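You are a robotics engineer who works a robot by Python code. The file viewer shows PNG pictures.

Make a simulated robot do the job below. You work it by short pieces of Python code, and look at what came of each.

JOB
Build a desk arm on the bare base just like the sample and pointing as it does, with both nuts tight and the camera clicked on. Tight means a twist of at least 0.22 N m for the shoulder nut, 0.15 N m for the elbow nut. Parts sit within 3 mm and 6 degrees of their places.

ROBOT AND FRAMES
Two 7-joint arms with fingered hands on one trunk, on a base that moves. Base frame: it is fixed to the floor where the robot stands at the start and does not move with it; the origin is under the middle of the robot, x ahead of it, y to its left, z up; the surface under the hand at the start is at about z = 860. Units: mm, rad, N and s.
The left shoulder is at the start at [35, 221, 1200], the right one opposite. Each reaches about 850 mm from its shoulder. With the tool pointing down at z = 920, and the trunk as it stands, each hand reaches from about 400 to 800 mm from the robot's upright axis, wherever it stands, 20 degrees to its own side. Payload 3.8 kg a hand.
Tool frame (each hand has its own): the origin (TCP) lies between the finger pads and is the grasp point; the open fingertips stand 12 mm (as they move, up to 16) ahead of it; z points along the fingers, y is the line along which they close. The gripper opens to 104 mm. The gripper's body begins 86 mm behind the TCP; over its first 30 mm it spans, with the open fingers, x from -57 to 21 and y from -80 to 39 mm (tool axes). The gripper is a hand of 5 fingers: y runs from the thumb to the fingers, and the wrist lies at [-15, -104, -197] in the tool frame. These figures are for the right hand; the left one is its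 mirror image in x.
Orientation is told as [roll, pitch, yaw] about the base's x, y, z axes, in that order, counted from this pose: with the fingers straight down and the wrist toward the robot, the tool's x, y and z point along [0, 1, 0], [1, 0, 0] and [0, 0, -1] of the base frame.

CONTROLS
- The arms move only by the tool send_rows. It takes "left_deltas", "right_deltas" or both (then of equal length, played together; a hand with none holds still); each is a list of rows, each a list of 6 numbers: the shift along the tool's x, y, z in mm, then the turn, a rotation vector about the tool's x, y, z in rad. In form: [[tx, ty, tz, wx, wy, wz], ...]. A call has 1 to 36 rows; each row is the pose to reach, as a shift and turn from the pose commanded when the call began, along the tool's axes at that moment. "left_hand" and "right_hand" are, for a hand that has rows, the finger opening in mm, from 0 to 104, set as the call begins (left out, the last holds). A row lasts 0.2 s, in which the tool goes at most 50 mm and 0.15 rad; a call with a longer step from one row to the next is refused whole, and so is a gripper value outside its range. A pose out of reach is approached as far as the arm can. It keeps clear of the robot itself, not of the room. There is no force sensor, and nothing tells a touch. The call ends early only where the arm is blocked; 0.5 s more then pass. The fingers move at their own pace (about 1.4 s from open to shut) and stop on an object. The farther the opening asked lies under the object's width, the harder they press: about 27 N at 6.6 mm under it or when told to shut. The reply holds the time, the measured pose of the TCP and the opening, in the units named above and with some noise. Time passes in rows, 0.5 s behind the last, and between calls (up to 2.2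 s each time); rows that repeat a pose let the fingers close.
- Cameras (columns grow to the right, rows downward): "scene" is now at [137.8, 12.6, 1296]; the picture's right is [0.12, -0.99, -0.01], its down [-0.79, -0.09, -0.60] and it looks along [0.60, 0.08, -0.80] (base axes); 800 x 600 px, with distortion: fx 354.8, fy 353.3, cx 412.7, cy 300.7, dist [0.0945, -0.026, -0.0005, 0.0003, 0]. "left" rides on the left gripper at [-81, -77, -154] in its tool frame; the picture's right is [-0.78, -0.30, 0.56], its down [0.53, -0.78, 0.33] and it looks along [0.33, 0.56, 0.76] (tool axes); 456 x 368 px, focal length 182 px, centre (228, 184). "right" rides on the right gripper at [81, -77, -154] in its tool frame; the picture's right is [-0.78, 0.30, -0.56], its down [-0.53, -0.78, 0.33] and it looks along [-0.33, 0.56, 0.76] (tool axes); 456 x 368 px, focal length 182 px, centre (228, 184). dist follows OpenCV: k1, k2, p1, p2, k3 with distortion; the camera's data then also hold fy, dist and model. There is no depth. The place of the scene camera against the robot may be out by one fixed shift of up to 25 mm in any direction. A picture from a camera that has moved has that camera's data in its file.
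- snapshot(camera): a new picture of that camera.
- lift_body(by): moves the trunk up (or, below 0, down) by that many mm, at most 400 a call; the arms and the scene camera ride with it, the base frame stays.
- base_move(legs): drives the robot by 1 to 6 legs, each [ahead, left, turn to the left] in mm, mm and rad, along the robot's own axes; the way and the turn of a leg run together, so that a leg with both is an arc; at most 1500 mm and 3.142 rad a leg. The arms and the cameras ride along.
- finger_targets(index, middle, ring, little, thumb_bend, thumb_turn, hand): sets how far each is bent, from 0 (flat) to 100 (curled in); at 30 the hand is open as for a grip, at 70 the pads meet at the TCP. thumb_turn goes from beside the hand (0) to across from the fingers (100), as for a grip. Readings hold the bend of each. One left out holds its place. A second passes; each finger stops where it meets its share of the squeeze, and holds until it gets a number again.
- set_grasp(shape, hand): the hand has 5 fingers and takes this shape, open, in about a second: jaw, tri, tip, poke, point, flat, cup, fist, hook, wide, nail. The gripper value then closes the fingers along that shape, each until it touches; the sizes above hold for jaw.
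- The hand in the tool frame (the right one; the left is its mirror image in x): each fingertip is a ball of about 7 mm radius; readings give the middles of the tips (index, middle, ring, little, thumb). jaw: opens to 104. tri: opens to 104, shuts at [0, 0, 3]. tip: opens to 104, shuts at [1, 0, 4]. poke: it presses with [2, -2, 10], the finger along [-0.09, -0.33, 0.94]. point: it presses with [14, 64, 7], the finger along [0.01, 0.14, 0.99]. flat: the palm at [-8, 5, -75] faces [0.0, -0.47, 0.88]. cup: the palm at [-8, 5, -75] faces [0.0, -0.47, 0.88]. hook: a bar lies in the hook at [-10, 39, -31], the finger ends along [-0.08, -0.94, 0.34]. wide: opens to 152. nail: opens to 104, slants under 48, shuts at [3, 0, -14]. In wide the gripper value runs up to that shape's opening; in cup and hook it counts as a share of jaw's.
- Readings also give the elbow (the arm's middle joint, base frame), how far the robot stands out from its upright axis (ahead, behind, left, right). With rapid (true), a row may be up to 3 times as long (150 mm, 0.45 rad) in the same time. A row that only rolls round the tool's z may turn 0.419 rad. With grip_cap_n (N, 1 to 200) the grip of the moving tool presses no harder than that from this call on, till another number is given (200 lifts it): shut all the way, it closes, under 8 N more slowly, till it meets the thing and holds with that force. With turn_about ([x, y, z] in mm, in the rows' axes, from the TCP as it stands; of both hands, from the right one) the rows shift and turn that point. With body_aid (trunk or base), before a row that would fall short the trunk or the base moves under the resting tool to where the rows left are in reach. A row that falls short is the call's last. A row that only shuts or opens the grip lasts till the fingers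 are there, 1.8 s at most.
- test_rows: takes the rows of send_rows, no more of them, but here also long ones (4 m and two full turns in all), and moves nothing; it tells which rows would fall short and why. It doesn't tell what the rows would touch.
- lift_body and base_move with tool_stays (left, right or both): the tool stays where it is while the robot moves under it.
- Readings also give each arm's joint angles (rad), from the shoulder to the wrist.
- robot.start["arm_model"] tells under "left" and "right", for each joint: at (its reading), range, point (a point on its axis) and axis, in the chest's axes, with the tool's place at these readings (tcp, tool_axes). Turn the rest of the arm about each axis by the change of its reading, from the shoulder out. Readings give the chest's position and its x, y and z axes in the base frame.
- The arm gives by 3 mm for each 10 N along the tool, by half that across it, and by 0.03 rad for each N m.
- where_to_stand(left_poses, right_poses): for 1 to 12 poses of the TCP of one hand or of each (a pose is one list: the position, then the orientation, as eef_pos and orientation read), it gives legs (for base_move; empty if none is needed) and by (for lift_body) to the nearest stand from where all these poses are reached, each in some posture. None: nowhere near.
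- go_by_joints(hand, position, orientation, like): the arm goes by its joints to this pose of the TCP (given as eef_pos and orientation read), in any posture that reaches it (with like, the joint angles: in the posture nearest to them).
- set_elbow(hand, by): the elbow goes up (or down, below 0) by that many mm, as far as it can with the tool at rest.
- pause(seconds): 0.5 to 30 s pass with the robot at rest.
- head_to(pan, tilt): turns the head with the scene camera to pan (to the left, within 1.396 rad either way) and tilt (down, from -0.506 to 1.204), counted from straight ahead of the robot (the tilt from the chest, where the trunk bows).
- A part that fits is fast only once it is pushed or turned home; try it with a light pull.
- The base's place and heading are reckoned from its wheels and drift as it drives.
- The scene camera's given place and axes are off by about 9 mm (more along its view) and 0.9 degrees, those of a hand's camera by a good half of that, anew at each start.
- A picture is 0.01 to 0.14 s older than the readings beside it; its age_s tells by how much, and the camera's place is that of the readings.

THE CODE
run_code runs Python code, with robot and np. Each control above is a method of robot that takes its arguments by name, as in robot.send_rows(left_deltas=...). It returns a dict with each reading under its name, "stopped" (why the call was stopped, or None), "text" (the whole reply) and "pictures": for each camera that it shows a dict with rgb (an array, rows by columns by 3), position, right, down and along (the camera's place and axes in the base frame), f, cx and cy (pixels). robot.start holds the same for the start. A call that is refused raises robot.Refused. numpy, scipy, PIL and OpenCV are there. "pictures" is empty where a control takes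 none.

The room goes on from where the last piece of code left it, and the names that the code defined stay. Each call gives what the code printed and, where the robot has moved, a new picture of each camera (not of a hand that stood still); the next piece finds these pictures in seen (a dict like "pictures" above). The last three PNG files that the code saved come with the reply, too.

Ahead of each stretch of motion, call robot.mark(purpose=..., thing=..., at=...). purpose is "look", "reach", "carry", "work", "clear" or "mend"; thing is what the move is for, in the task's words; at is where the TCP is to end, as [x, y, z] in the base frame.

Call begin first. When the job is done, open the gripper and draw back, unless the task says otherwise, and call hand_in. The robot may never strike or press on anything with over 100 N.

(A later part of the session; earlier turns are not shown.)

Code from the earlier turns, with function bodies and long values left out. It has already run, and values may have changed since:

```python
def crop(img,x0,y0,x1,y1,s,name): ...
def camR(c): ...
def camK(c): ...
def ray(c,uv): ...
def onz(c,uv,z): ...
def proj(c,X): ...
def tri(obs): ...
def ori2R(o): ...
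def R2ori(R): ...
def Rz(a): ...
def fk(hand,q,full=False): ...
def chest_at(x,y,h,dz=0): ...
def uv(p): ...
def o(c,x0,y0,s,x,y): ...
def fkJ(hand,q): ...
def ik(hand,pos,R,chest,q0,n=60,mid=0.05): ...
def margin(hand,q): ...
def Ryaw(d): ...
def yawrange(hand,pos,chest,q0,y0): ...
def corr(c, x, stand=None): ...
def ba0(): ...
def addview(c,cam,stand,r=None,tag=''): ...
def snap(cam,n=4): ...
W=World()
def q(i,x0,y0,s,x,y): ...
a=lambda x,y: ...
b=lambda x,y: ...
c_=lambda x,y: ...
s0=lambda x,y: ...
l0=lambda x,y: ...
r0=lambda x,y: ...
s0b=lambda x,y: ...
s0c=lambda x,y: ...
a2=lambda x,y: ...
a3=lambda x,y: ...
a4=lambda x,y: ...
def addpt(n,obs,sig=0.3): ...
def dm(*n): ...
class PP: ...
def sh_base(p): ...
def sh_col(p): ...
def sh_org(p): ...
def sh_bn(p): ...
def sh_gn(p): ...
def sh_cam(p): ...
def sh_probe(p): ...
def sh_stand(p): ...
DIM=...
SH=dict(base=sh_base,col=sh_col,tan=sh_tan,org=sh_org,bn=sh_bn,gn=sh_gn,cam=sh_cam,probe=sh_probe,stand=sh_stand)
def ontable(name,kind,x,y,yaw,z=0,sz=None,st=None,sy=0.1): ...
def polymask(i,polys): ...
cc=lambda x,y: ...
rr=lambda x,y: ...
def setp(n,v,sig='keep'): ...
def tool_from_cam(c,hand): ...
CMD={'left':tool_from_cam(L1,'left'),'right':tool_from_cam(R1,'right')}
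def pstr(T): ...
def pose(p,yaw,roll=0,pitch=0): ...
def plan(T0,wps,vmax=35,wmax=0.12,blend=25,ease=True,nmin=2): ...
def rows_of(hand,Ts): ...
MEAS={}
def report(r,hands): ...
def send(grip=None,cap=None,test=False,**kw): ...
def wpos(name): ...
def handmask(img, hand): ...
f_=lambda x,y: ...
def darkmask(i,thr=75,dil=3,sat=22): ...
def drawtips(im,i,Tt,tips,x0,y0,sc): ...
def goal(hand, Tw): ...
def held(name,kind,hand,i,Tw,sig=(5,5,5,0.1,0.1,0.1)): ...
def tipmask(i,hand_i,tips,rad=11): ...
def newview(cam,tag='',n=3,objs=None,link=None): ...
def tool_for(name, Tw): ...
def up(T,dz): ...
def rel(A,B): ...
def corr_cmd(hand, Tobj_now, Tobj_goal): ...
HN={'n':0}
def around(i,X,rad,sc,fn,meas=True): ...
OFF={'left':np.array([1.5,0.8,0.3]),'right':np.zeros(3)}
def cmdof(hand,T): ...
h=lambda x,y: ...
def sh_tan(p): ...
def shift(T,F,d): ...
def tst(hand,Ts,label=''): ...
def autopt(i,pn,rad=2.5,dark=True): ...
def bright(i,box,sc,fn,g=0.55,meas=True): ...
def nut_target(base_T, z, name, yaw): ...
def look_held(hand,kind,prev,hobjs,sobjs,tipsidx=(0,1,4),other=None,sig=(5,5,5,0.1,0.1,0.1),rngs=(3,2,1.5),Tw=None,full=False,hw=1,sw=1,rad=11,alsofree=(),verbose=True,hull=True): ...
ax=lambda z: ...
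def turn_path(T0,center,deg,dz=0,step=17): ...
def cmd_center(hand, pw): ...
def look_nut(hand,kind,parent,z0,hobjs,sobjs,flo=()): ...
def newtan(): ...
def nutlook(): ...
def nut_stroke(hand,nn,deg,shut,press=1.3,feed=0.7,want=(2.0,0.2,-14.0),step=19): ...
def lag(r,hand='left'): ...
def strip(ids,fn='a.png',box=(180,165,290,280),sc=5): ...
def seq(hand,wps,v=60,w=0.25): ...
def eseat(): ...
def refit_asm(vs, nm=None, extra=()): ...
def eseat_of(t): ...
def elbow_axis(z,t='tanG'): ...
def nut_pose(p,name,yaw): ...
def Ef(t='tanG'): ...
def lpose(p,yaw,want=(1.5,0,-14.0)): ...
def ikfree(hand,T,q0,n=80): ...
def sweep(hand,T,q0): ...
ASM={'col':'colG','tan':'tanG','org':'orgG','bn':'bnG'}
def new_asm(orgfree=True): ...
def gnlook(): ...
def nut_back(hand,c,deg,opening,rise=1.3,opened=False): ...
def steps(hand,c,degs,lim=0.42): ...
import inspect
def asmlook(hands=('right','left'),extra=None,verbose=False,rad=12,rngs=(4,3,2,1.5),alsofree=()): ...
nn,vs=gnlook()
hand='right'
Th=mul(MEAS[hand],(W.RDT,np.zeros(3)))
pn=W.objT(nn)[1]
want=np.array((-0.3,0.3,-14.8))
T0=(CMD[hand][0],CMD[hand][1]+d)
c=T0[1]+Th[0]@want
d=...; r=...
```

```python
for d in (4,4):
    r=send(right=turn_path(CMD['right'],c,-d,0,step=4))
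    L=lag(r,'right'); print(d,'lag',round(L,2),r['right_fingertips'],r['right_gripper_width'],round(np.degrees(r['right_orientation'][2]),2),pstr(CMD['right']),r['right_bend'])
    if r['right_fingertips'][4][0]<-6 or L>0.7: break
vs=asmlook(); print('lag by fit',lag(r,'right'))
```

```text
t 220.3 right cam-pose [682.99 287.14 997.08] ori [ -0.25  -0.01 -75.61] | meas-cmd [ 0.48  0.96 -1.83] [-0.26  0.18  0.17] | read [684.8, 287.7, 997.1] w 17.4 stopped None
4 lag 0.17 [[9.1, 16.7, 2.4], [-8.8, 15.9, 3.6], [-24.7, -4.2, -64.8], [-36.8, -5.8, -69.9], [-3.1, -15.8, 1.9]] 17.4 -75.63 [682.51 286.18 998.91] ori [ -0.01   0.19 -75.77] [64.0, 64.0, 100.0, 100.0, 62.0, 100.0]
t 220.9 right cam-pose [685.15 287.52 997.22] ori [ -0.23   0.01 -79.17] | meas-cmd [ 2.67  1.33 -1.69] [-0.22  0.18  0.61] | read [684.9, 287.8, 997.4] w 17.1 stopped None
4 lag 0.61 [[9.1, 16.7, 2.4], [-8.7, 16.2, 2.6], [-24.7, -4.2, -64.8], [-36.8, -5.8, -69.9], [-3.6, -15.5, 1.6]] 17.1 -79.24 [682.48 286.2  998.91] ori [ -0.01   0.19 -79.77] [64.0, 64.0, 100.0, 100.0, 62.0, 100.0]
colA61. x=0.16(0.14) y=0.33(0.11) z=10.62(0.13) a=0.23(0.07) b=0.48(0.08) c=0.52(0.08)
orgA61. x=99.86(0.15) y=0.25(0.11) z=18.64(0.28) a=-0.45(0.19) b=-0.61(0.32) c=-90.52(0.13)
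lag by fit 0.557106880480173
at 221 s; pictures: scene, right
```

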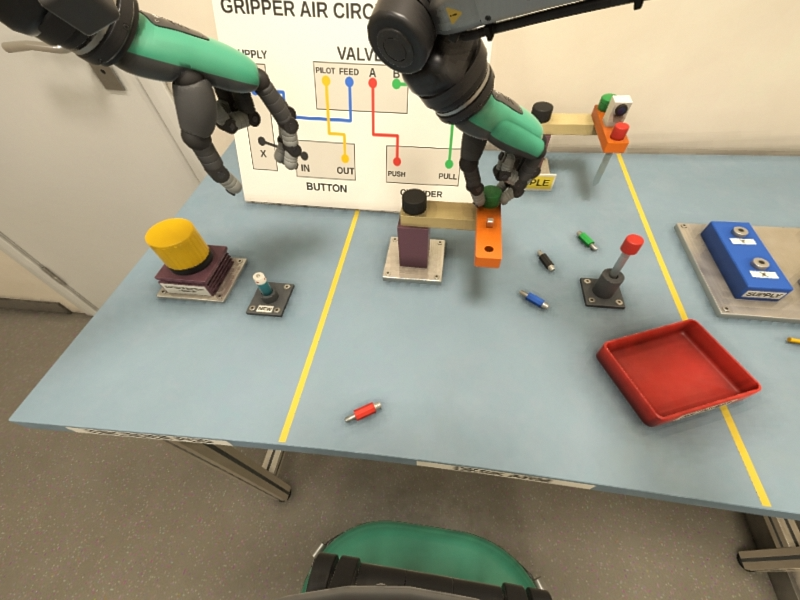

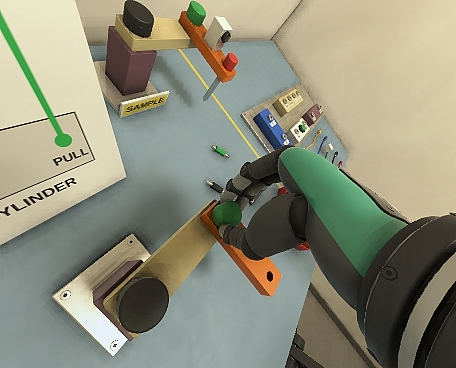

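```python
n=len(W.views)
rv=[i for i in range(137,n) if W.views[i]['cam']=='right']
for i in rv:
    v=W.views[i]; tn=[k for k in v['objs'] if k.startswith('tan')][0]
    Tt=W.objT(tn); pn_=Tt[0]@np.array([99.94,0,34.5])+Tt[1]
    Th=mul(W.toolT(i),(W.RDT,np.zeros(3))); T=W.toolT(i)
    print(i,v['tag'],pstr(T),'nut in hand',(Th[0].T@(pn_-Th[1])).round(2),'in tool',(T[0].T@(pn_-T[1])).round(2))
strip(rv[-4:],'a.png',box=(195,175,265,260),sc=6)
```

```text
137 gn [683.83 286.22 998.81] ori [-0.03 -0.02 35.45] nut in hand [  0.43   0.89 -15.37] in tool [ 0.89  0.43 15.37]
139 asm [682.8 288.8 998. ] ori [  0.37   0.2  -42.15] nut in hand [  0.56  -2.01 -14.96] in tool [-2.01  0.56 14.96]
142 asm [681.65 288.55 998.11] ori [  0.33   0.29 -42.28] nut in hand [  0.77  -0.61 -14.56] in tool [-0.61  0.77 14.56]
145 asm [680.48 286.58 998.43] ori [ -0.23   0.3  -52.3 ] nut in hand [  0.91   3.32 -14.19] in tool [ 3.32  0.91 14.19]
148 asm [678.3  286.08 998.48] ori [ -0.3   -0.07 -61.67] nut in hand [  1.1    6.51 -13.83] in tool [ 6.51  1.1  13.83]
151 gn [682.61 288.75 998.29] ori [ -0.21   0.1  -61.72] nut in hand [  1.86   0.57 -14.81] in tool [ 0.57  1.86 14.81]
153 asm [683.27 287.8  996.79] ori [ -0.24   0.36 -71.41] nut in hand [  0.91  -0.69 -13.73] in tool [-0.69  0.91 13.73]
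156 asm [683.84 287.41 996.94] ori [ -0.34   0.11 -79.22] nut in hand [  0.5   -0.21 -13.73] in tool [-0.21  0.5  13.73]
at 221 s; pictures: a.png
```

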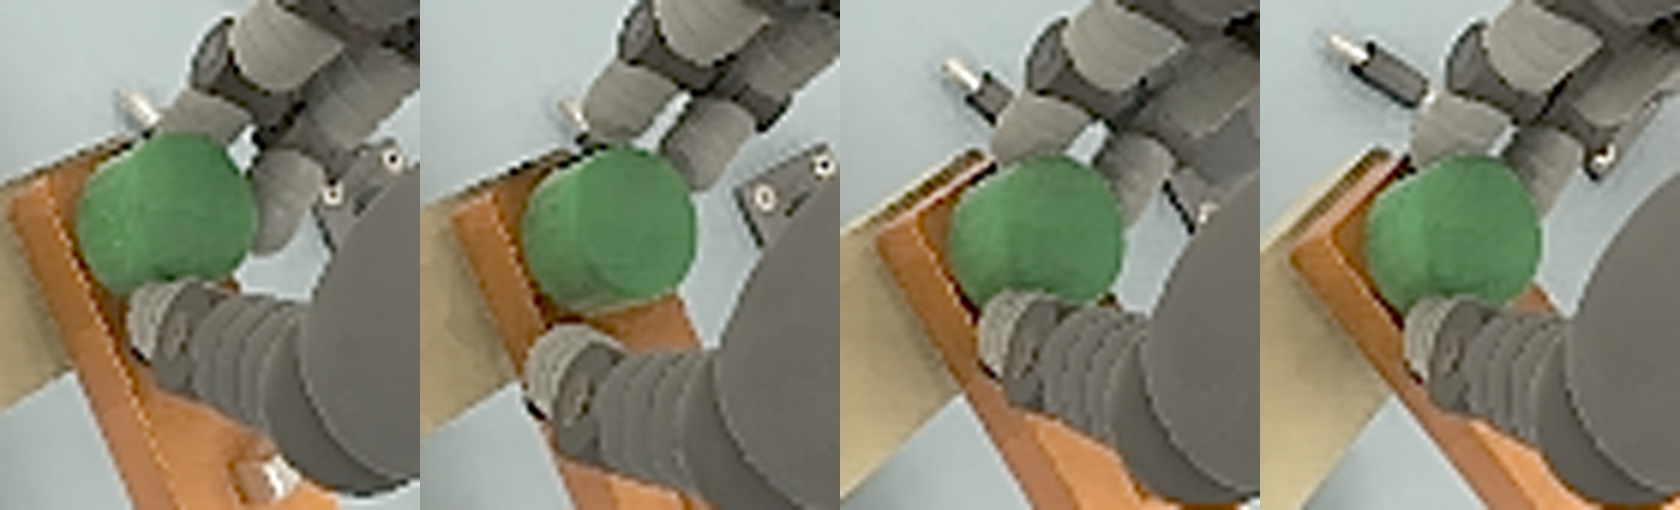

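```python
for d in (4,4):
    r=send(right=turn_path(CMD['right'],c,-d,0,step=4))
    L=lag(r,'right'); print(d,'lag',round(L,2),r['right_fingertips'],r['right_gripper_width'],round(np.degrees(r['right_orientation'][2]),2),pstr(CMD['right']),r['right_bend'])
    f=r['right_fingertips']
    if f[4][0]<-6.5 or L>0.75 or abs(f[0][1]-f[1][1])>2.8: break
vs=asmlook(); print('lag by fit',lag(r,'right'))
i=vs[0]; Tt=W.objT(ASM['tan']); pn_=Tt[0]@np.array([99.94,0,34.5])+Tt[1]; T=W.toolT(i); print('nut in tool',(T[0].T@(pn_-T[1])).round(2))
```

```text
t 221.7 right cam-pose [683.69 288.62 997.15] ori [ -0.21   0.04 -83.57] | meas-cmd [ 1.24  2.41 -1.76] [-0.18  0.18  0.21] | read [684.4, 287.7, 997.1] w 16.8 stopped None
4 lag 0.21 [[9.1, 16.7, 2.4], [-8.7, 16.2, 2.6], [-24.7, -4.2, -64.8], [-36.8, -5.8, -69.9], [-3.6, -15.5, 1.6]] 16.8 -83.59 [682.45 286.21 998.91] ori [ -0.01   0.19 -83.77] [64.0, 63.0, 100.0, 100.0, 62.0, 100.0]
t 222.6 right cam-pose [682.66 288.08 997.56] ori [ -0.28   0.25 -87.21] | meas-cmd [ 0.23  1.86 -1.34] [0.05 0.27 0.56] | read [682.1, 287.9, 997.5] w 16.3 stopped None
4 lag 0.56 [[10.7, 15.2, 2.0], [-8.3, 15.5, 2.7], [-24.7, -4.2, -64.8], [-36.8, -5.8, -69.9], [-3.6, -15.5, 1.6]] 16.3 -87.26 [682.43 286.22 998.91] ori [ -0.01   0.19 -87.77] [64.0, 65.0, 100.0, 100.0, 62.0, 100.0]
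colA62. x=0.15(0.14) y=0.24(0.11) z=10.74(0.14) a=-0.07(0.07) b=0.48(0.08) c=0.57(0.08)
orgA62. x=99.90(0.15) y=0.33(0.12) z=18.65(0.27) a=-0.48(0.19) b=-0.63(0.33) c=-90.61(0.13)
lag by fit 0.5864369190290687
nut in tool [ 1.24  0.5  13.72]
at 223 s; pictures: scene, right
```

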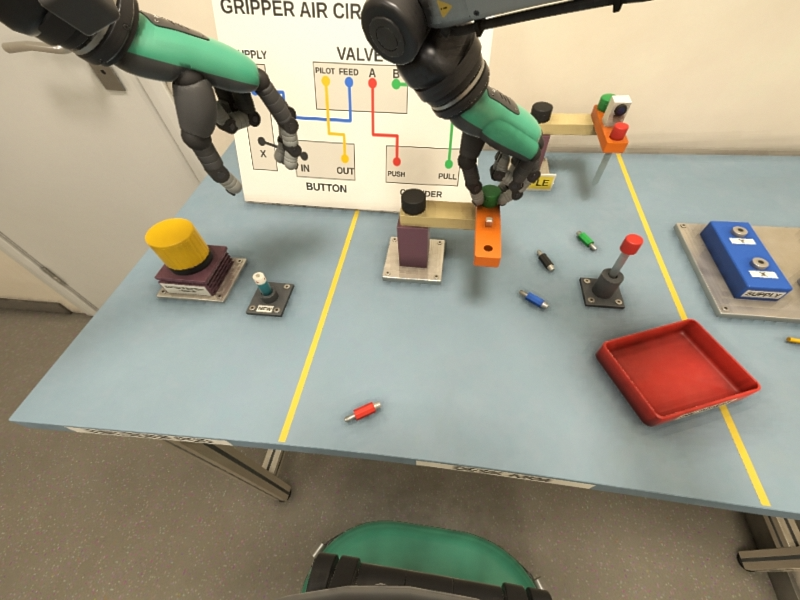

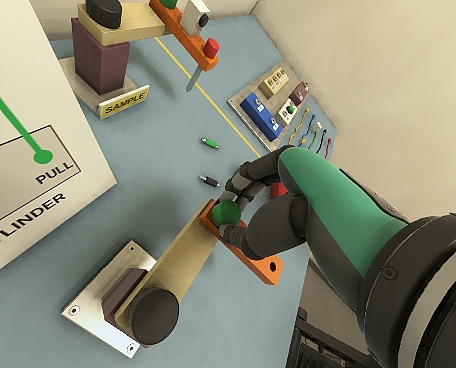

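```python
T0=CMD['right']
path=turn_path(T0,c,-12,0,step=12)
xs=path[-1][0][:,0]
path=[(R_,p_+xs*1.0*(k+1)/len(path)) for k,(R_,p_) in enumerate(path)]
r=send(right=[T0]+path,grip={'right':2})
L=lag(r,'right'); print('lag',round(L,2),r['right_fingertips'],r['right_gripper_width'],round(np.degrees(r['right_orientation'][2]),2),pstr(CMD['right']),r['right_bend'])
vs=asmlook(); print('lag by fit',lag(r,'right'))
i=vs[0]; Tt=W.objT(ASM['tan']); pn_=Tt[0]@np.array([99.94,0,34.5])+Tt[1]; T=W.toolT(i); print('nut in tool',(T[0].T@(pn_-T[1])).round(2))
```

```text
t 223.7 right cam-pose [686.08 279.87 998.29] ori [  0.02   0.06 -99.85] | meas-cmd [ 2.73 -6.24 -0.62] [-0.14 -0.01 -0.08] | read [684.3, 281.0, 997.9] w 10.2 stopped None
lag -0.08 [[7.0, 9.7, 1.6], [-9.1, 9.4, 2.4], [-24.7, -4.2, -64.8], [-36.8, -5.8, -69.9], [15.3, 9.1, -7.5]] 10.2 -99.92 [683.35 286.11 998.91] ori [ -0.01   0.19 -99.77] [70.0, 70.0, 100.0, 100.0, 75.0, 95.0]
colA63. x=0.34(0.16) y=0.21(0.11) z=10.88(0.14) a=-0.68(0.07) b=-0.14(0.09) c=0.75(0.08)
orgA63. x=99.92(0.14) y=0.25(0.12) z=18.67(0.23) a=-0.48(0.18) b=-0.81(0.33) c=-90.46(0.13)
lag by fit -0.07639545834323735
nut in tool [-1.67 -8.41 13.86]
at 225 s; pictures: scene, right
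```

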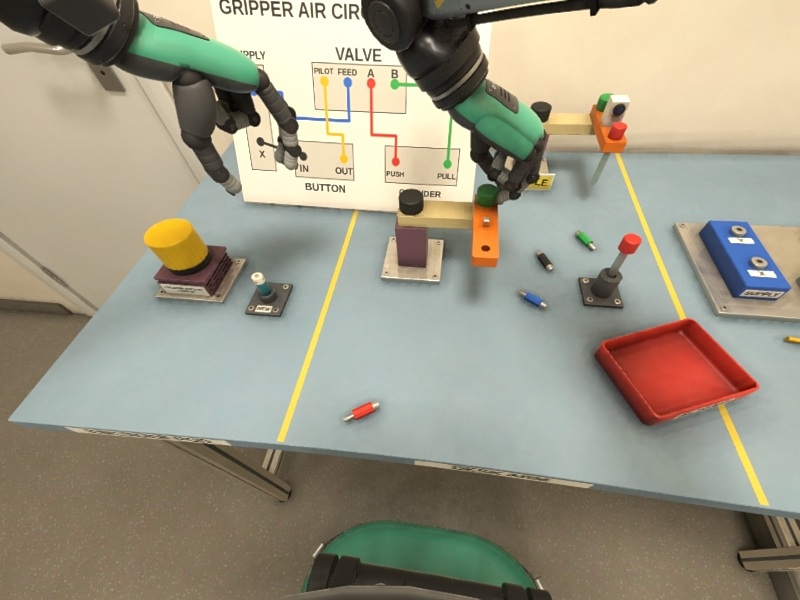

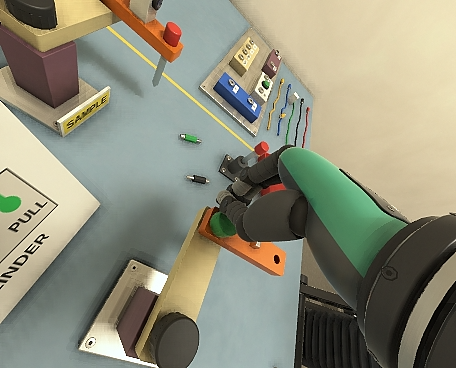

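```python
T0=CMD['right']; ys=T0[0][:,1]
robot.mark(purpose='clear',thing='elbow nut (green)',at=list(np.round(T0[1]+ys*12+[0,0,45])))
P=[(T0[0],T0[1]+ys*a+np.array([0,0,b])) for a,b in ((6,0),(11,0.5),(12,7),(12,22),(12,38),(12,45))]
r=send(right=P); print(r['right_fingertips'],r['right_joint angles'])
```

```text
t 226.3 right cam-pose [ 682.58  274.   1043.16] ori [ -0.13   0.1  -99.57] | meas-cmd [ 1.27 -0.28 -0.71] [-0.07  0.14  0.2 ] | read [682.3, 274.2, 1042.1] w 0.1 stopped None
[[11.0, 5.0, 2.8], [-10.6, -8.2, -4.7], [-24.7, -4.2, -64.8], [-36.8, -5.8, -69.9], [20.0, 7.9, -4.1]] [1.972, 0.038, -1.937, 1.134, -1.499, 1.934, -0.635]
at 226 s; pictures: scene, right
```

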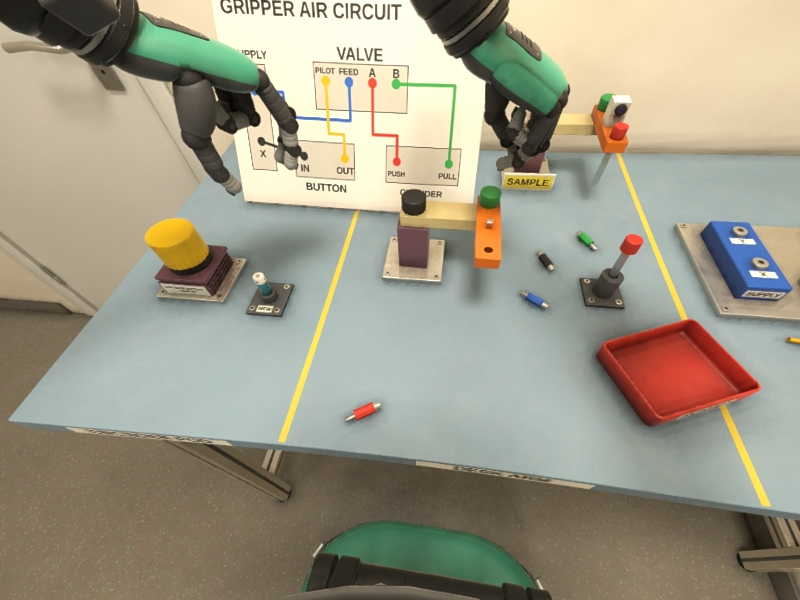

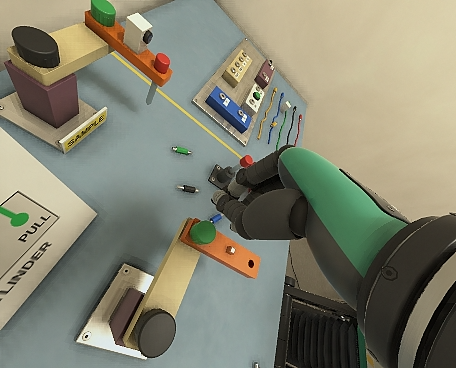

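```python
HN['n']+=1
ob,flo=new_asm()
gname='gnF'
W.addobj(gname,SH['gn'],DIM['gn'],[W.p['d_aL'],0,34.5,0,0,0],[0.3,0.3,3,0.01,0.01,None],ASM['tan'])
iH=newview('right','fin',objs=dict(ob,**{gname:1})); iL=newview('left','fin',objs=dict(ob,**{gname:1}))
iS=newview('scene','fin',objs=dict(ob,stand=1,probe0=1,**{gname:1}),link={'right':iH,'left':iL}); vs=[iH,iL,iS]
gs=[W.views[i]['g']+'.' for i in vs]+flo+[gname+'.']
W.fit(vs,rngs=(3,2,1.5),solveviews=vs,free=lambda n:any(n.startswith(g) for g in gs),verbose=False)
W.show(gname+'.',*flo); MEAS['right']=W.toolT(iH)
print('org',pstr(W.objT(ASM['org'])),'probe0',pstr(W.objT('probe0')),'stand',pstr(W.objT('stand')),'cam0',pstr(W.objT('cam0')))
print('sprobe in sorg',rel(W.objT('sorg'),W.objT('sprobe')),'scam in sorg',rel(W.objT('sorg'),W.objT('scam')))
print(pstr(MEAS['right']),pstr(CMD['right']),OFF)
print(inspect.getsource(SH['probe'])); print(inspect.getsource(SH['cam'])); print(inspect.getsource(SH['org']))
around(iS,W.objT('probe0')[1]+[0,0,-30],50,8,'a.png')
around(iS,W.objT('sprobe')[1]+[0,0,-20],60,7,'b.png')
```

```text
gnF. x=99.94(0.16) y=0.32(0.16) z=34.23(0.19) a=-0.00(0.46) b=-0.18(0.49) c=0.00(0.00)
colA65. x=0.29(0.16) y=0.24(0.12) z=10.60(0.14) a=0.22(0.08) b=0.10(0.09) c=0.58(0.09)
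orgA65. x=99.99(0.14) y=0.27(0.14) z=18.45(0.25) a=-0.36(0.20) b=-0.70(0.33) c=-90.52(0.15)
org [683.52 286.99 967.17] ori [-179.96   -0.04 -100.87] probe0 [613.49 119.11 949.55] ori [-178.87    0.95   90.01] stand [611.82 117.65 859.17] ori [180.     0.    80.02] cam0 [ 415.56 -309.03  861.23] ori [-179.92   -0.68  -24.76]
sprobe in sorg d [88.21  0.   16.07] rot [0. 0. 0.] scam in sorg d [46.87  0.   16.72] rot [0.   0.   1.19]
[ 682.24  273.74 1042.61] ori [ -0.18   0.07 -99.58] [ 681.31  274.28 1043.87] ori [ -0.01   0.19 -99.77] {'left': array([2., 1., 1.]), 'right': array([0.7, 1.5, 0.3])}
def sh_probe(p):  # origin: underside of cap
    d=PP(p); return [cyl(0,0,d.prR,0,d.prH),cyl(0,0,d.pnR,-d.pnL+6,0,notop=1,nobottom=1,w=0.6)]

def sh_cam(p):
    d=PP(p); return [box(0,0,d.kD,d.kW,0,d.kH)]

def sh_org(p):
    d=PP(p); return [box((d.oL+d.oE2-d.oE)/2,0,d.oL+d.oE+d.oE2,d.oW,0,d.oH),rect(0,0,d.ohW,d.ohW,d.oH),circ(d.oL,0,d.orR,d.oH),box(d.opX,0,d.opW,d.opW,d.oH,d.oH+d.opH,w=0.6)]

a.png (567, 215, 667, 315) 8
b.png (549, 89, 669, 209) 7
at 226 s; pictures: a.png, b.png
```

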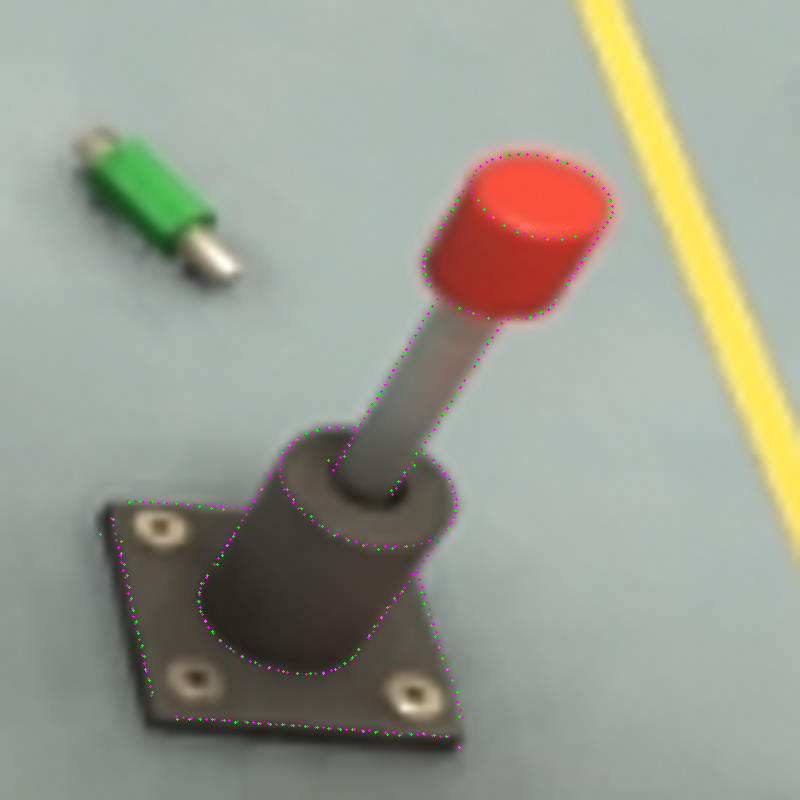

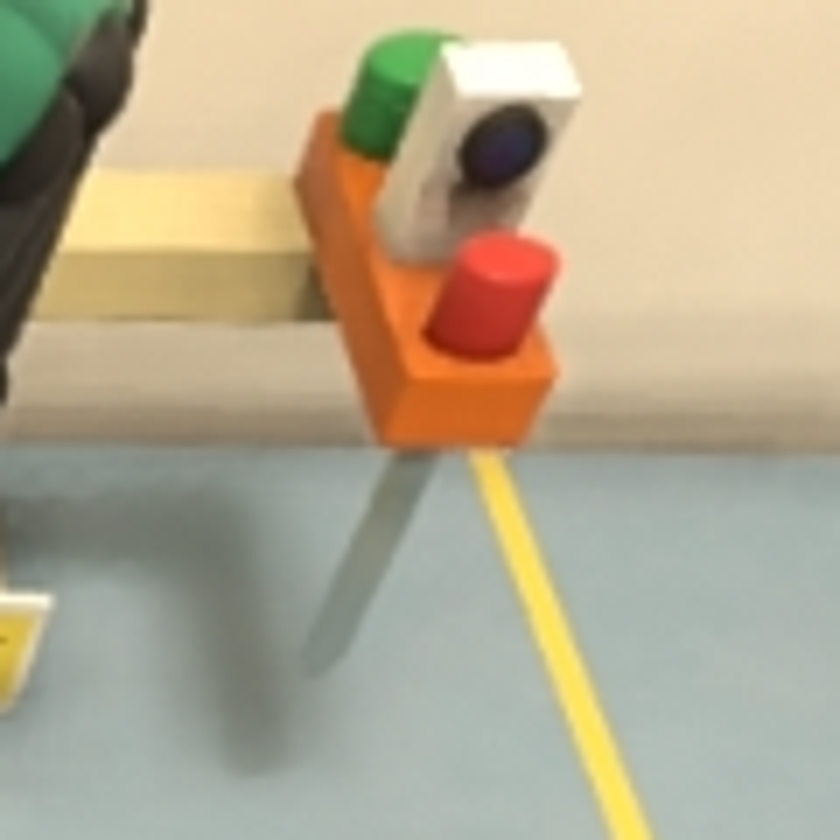

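```python
Ts=W.objT('sprobe')
for L in (70,75,80,85,90): print(L,W.proj(iS,Ts[1]+[0,0,-L])[0].round(1))
Tp=W.objT('probe0'); To=W.objT(ASM['org']); hole=To[0]@np.array([W.p['d_oL'],0,W.p['d_oH']])+To[1]; print('hole',hole, 'peg',To[0]@np.array([W.p['d_opX'],0,W.p['d_oH']])+To[1])
gp=Tp[1]+Tp[0][:,2]*10.5+[0,0,3.5]; print(gp)
for yaw in (-95,-80,-60):
    tst('right',[pose(gp+[0,0,35],yaw),pose(gp,yaw),pose(gp+[0,0,55],yaw),pose(np.r_[hole[:2],1095],yaw),pose(np.r_[hole[:2],998],yaw)],str(yaw))
```

```text
70 [596.4 178.2]
75 [595.1 180.8]
80 [593.9 183.4]
85 [592.7 185.9]
90 [591.5 188.5]
hole [597.15 303.59 982.53] peg [637.33 295.87 982.56]
[613.7  119.28 963.54]
-95 every row is in reach
-80 every row is in reach
-60 every row is in reach
at 226 s; pictures: scene
```

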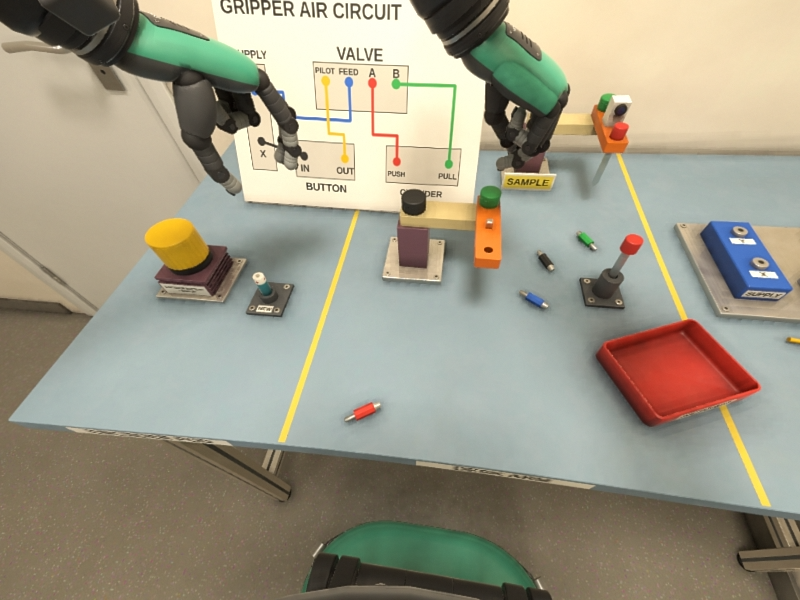

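```python
W.p['d_pnL']=84.4
OFF['right']=np.array([0.9,0.5,-0.8])
YP=-75
robot.mark(purpose='reach',thing='probe (red cap)',at=list(np.round(gp)))
hov=cmdof('right',pose(gp+[0,0,22],YP))
P=plan(CMD['right'],[cmdof('right',pose(gp+[8,18,55],YP-2)),hov],vmax=40)
r=send(right=P,grip={'right':38}); print(len(P),r['right_fingertips'],r['right_bend'])
iH=newview('right','probe',objs={'probe0':1,'stand':1}); iS=newview('scene','probe',objs={'probe0':1,'stand':1,'base':1},link={'right':iH})
tips=[r['right_fingertips'][k] for k in (0,1,4)]
W.views[iH]['mask']|=tipmask(iH,iH,tips,8); W.views[iS]['mask']=tipmask(iS,iH,tips,8)
vs=[iH,iS]; gs=[W.views[i]['g']+'.' for i in vs]+['probe0.']
W.fit(vs,rngs=(4,3,2,1.5),solveviews=vs,free=lambda n:any(n.startswith(g) for g in gs),verbose=False); W.show('probe0.',*gs[:2])
MEAS['right']=W.toolT(iH); print(pstr(MEAS['right'])); Tp=W.objT('probe0'); T=MEAS['right']; print('cap in tool',T[0].T@(Tp[1]+Tp[0][:,2]*10.5-T[1]))
bright(iH,(170,160,290,290),6,'a.png')
```

```text
t 228.2 right cam-pose [611.57 116.28 988.67] ori [  0.09   0.16 -75.  ] | meas-cmd [-1.23 -2.5   2.32] [ 0.17 -0.05  0.  ] | read [613.6, 118.6, 987.5] w 37.4 stopped None
7 [[8.4, 25.8, 3.9], [-8.5, 26.7, 3.5], [-25.0, -7.3, -55.7], [-36.4, -7.9, -61.0], [0.0, -27.1, 3.2]] [55.0, 56.0, 95.0, 96.0, 56.0, 100.0]
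probe0. x=613.63(0.21) y=118.80(0.26) z=90.39(0.33) a=-0.67(0.63) b=0.86(0.54) c=0.00(0.00)
v168. x=-0.79(0.38) y=-0.00(0.40) z=0.47(0.55) a=0.06(0.08) b=-0.05(0.08) c=0.04(0.10)
v169. x=0.01(0.33) y=-0.03(0.32) z=-0.12(0.28) a=0.01(0.03) b=-0.00(0.03) c=0.00(0.03)
[612.27 116.32 987.81] ori [  0.16   0.12 -74.98]
cap in tool [ 2.06 -2.06 27.75]
at 228 s; pictures: scene, right, a.png
```

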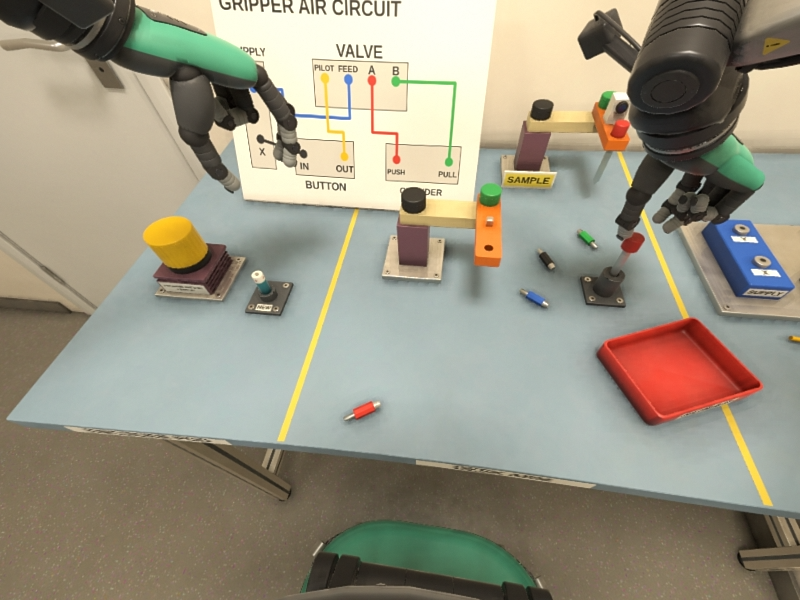

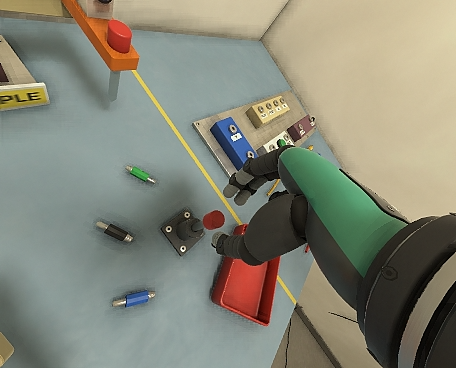

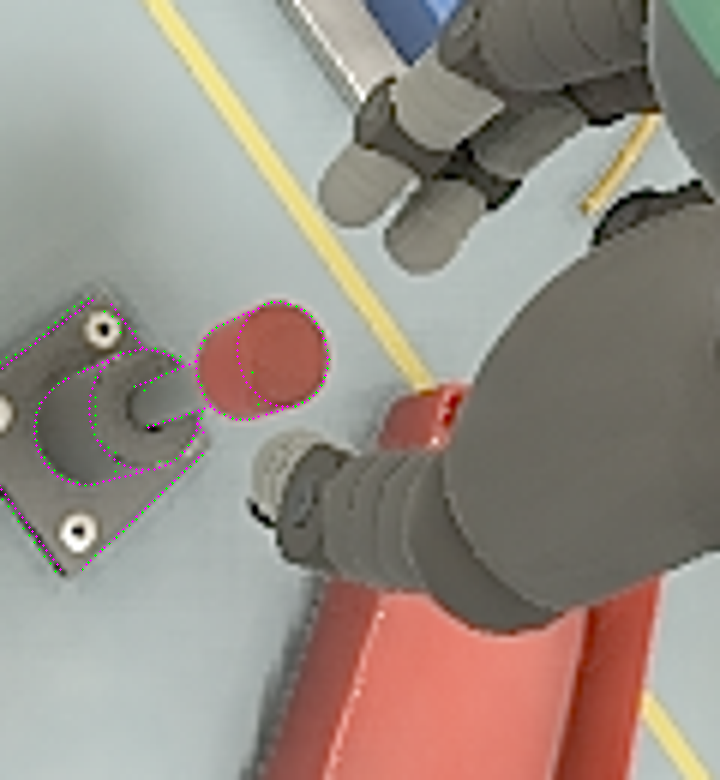

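```python
T=MEAS['right']; pc=Tp[1]+Tp[0][:,2]*10.5
Tg=(Ryaw(YP),pc-Ryaw(YP)@np.array([0,1.0,3.6]))
off=0.7*(MEAS['right'][1]-CMD['right'][1])+0.3*OFF['right']
Tc=(Tg[0],Tg[1]-off); print(pstr(Tc))
r=send(right=plan(CMD['right'],[Tc],vmax=12),grip={'right':32})
print(r['right_fingertips'])
iH=newview('right','probe',objs={'probe0':1,'stand':1})
tips=[r['right_fingertips'][k] for k in (0,1,4)]
W.views[iH]['mask']|=tipmask(iH,iH,tips,8)
W.fit([iH],rngs=(3,2,1.5),solveviews=[iH],free=lambda n:n.startswith(W.views[iH]['g']+'.'),verbose=False)
MEAS['right']=W.toolT(iH); T=MEAS['right']; print('cap in tool',T[0].T@(pc-T[1]))
```

```text
[613.63 121.46 962.88] ori [  0.   0. -75.]
t 229.3 right cam-pose [612.87 121.84 963.66] ori [  0.07   0.18 -75.02] | meas-cmd [-0.76  0.38  0.78] [ 0.19 -0.02 -0.02] | read [613.3, 120.9, 961.9] w 29.4 stopped None
[[7.7, 22.7, 4.0], [-7.9, 22.3, 4.3], [-24.7, -7.2, -53.7], [-36.3, -8.6, -62.3], [0.1, -24.2, 3.0]]
cap in tool [0.1  2.24 3.49]
at 229 s; pictures: scene, right
```

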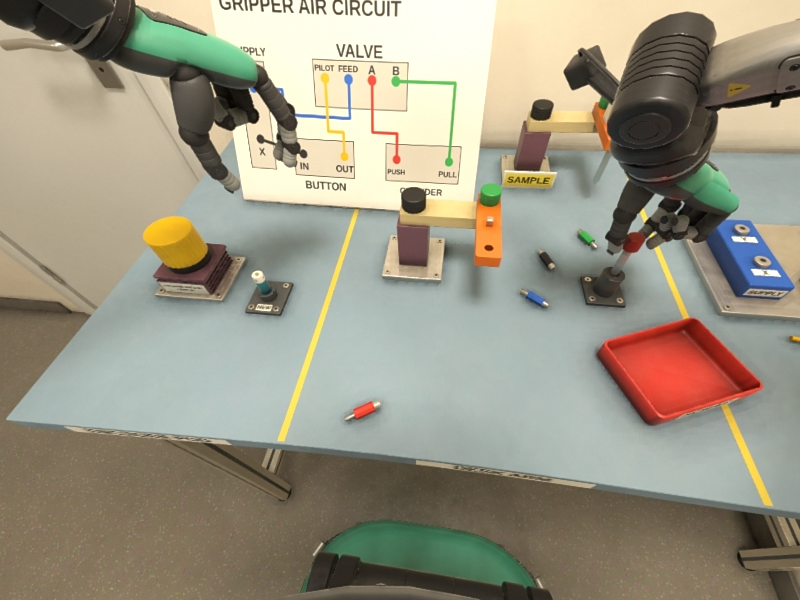

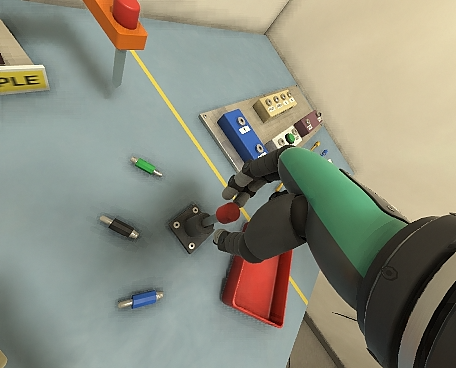

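```python
T0=CMD['right']; T1=(T0[0],T0[1]+T0[0][:,1]*1.0)
r=send(right=[T1]*4,grip={'right':3},cap=12); print(r['right_fingertips'],r['right_bend'])
ph,vs=look_held('right','probe','probe0',{'stand':1},{'stand':1,'base':1},hull=False,rad=7,sig=(2,2,2,0.04,0.04,None))
print(pstr(W.objT(ph,vs[0])),pstr(MEAS['right']))
bright(vs[0],(170,160,290,290),6,'a.png')
```

```text
t 230.6 right cam-pose [615.07 119.74 962.31] ori [  0.11   0.1  -75.  ] | meas-cmd [ 1.17 -0.75 -0.57] [ 0.12 -0.08  0.  ] | read [614.8, 119.2, 961.6] w 11.9 stopped None
[[9.0, 11.0, 4.4], [-9.6, 12.6, 4.2], [-24.4, -6.9, -57.8], [-36.2, -7.8, -64.2], [-1.0, -14.4, 3.3]] [67.0, 66.0, 97.0, 98.0, 65.0, 100.0]
171:stand 110/0.12 171:probeH_66 43/0.12 172:stand 113/0.13 172:base 116/0.13 172:probeH_66 57/0.14
probeH_66. x=-0.06(0.29) y=-1.44(0.26) z=-13.03(0.53) a=-1.79(0.48) b=-0.92(0.54) c=75.00(0.00)
v171. x=0.40(0.37) y=0.23(0.38) z=0.09(0.50) a=-0.02(0.08) b=0.05(0.08) c=-0.01(0.10)
v172. x=-0.01(0.33) y=-0.06(0.32) z=-0.01(0.29) a=0.01(0.03) b=-0.00(0.03) c=-0.00(0.03)
[613.06 119.31 949.44] ori [-178.54    1.25   90.  ] [614.46 119.6  962.47] ori [  0.06   0.09 -75.01]
at 231 s; pictures: scene, right, a.png
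```

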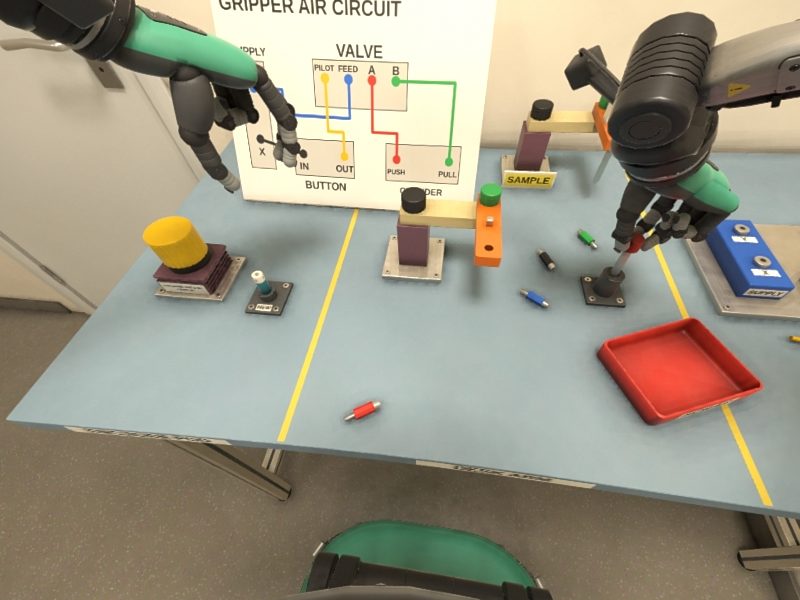

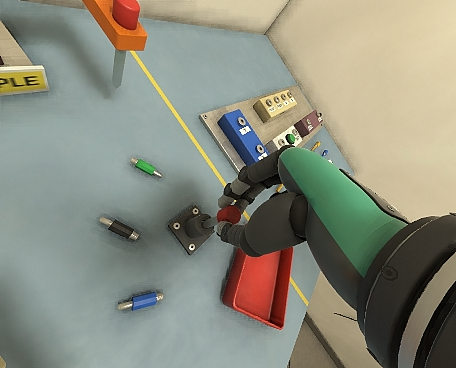

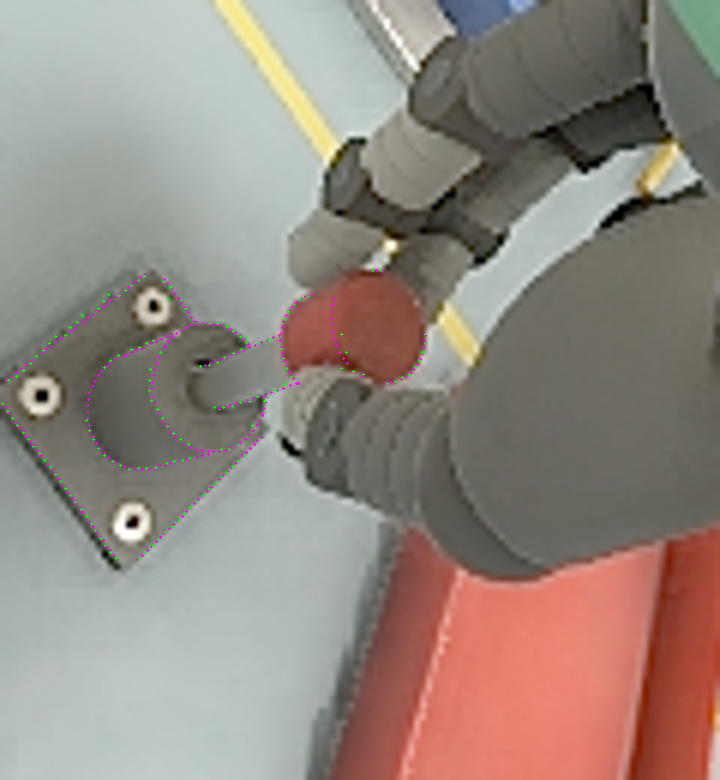

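```python
Tobj=W.objT(ph,vs[0]); ax=Tobj[0][:,2]; print(ax)
T0=CMD['right']
hovT=cmdof('right',tool_for(ph,(np.eye(3),hole+[0,0,84.4+8])))
hovT=(hovT[0],hovT[1]); print(pstr(hovT))
robot.mark(purpose='carry',thing='probe (red cap)',at=list(np.round(hovT[1]-[0,0,92])))
lift=[(T0[0],T0[1]+ax*a) for a in (4,12,24,38)]
P=lift+plan(lift[-1],[(T0[0],T0[1]+ax*70),(hovT[0],np.array([608,195,hovT[1][2]+10])),(hovT[0],hovT[1]+[2,-25,8]),hovT],vmax=36,blend=30)
print(len(P)); 
r=send(right=P); print(r['right_fingertips'])
ob,flo=new_asm()
ph,vs=look_held('right','probe',ph,ob,dict(ob,stand=1),other=ob,hull=False,rad=7,sig=(2,2,2,0.05,0.05,None),alsofree=flo,rngs=(4,3,2,1.5))
Tobj=W.objT(ph,vs[0]); To=W.objT(ASM['org']); hole=To[0]@np.array([W.p['d_oL'],0,W.p['d_oH']])+To[1]
tip=Tobj[1]-Tobj[0][:,2]*84.4; print('tip-hole',tip-hole,'cap-hole',Tobj[1]-hole,'axis',Tobj[0][:,2],'org axis',To[0][:,2])
bright(vs[0],(150,160,290,290),6,'a.png'); around(vs[1],hole+[0,0,45],70,6,'b.png'); around(vs[2],hole+[0,0,45],45,9,'c.png')
```

```text
[0.03 0.02 1.  ]
[ 597.32  303.1  1088.79] ori [  1.79   0.92 -74.98]
13
t 233.7 right cam-pose [ 597.03  303.85 1089.34] ori [  1.66   0.96 -75.05] | meas-cmd [-0.29  0.75  0.54] [ 0.    0.13 -0.06] | read [598.0, 304.4, 1088.0] w 9.6 stopped None
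[[8.7, 10.9, 4.7], [-7.4, 13.5, 4.0], [-25.3, -4.3, -66.5], [-37.0, -4.1, -70.3], [0.0, -14.5, 2.9]]
173:base 90/0.10 173:colA67 78/0.14 173:tanA67 72/0.06 173:orgA67 184/0.10 173:bnA67 70/0.17 173:probeH_68 57/0.09 174:base 101/0.17 174:colA67 75/0.14 174:tanA67 150/0.18 174:orgA67 90/0.12 174:bnA67 64/0.11 174:stand 126/0.12 174:probeH_68 106/0.22 175:base 46/0.13 175:colA67 77/0.14 175:tanA67 133/0.09 175:orgA67 195/0.11 175:bnA67 53/0.16 175:probeH_68 80/0.14
probeH_68. x=0.07(0.21) y=-1.42(0.18) z=-13.57(0.32) a=-3.79(0.21) b=0.29(0.26) c=75.00(0.00)
v173. x=-0.68(0.33) y=-0.31(0.35) z=0.28(0.33) a=0.01(0.07) b=0.02(0.06) c=0.09(0.06)
v174. x=0.02(0.31) y=0.13(0.31) z=0.12(0.25) a=0.00(0.03) b=0.00(0.03) c=-0.02(0.03)
v175. x=-0.07(0.42) y=-0.65(0.41) z=-0.95(0.38) a=0.08(0.06) b=0.11(0.06) c=-0.08(0.07)
colA67. x=0.09(0.14) y=0.23(0.14) z=10.42(0.15) a=0.30(0.08) b=0.18(0.09) c=0.59(0.11)
orgA67. x=100.07(0.15) y=0.23(0.16) z=18.43(0.30) a=-0.47(0.21) b=-0.88(0.33) c=-90.71(0.15)
tip-hole [-3.88  0.92  8.48] cap-hole [-0.44  0.   92.81] axis [ 0.04 -0.01  1.  ] org axis [0. 0. 1.]
b.png (424, 149, 564, 289) 6
c.png (304, 0, 394, 90) 9
at 234 s; pictures: scene, right, a.png, b.png, c.png
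```

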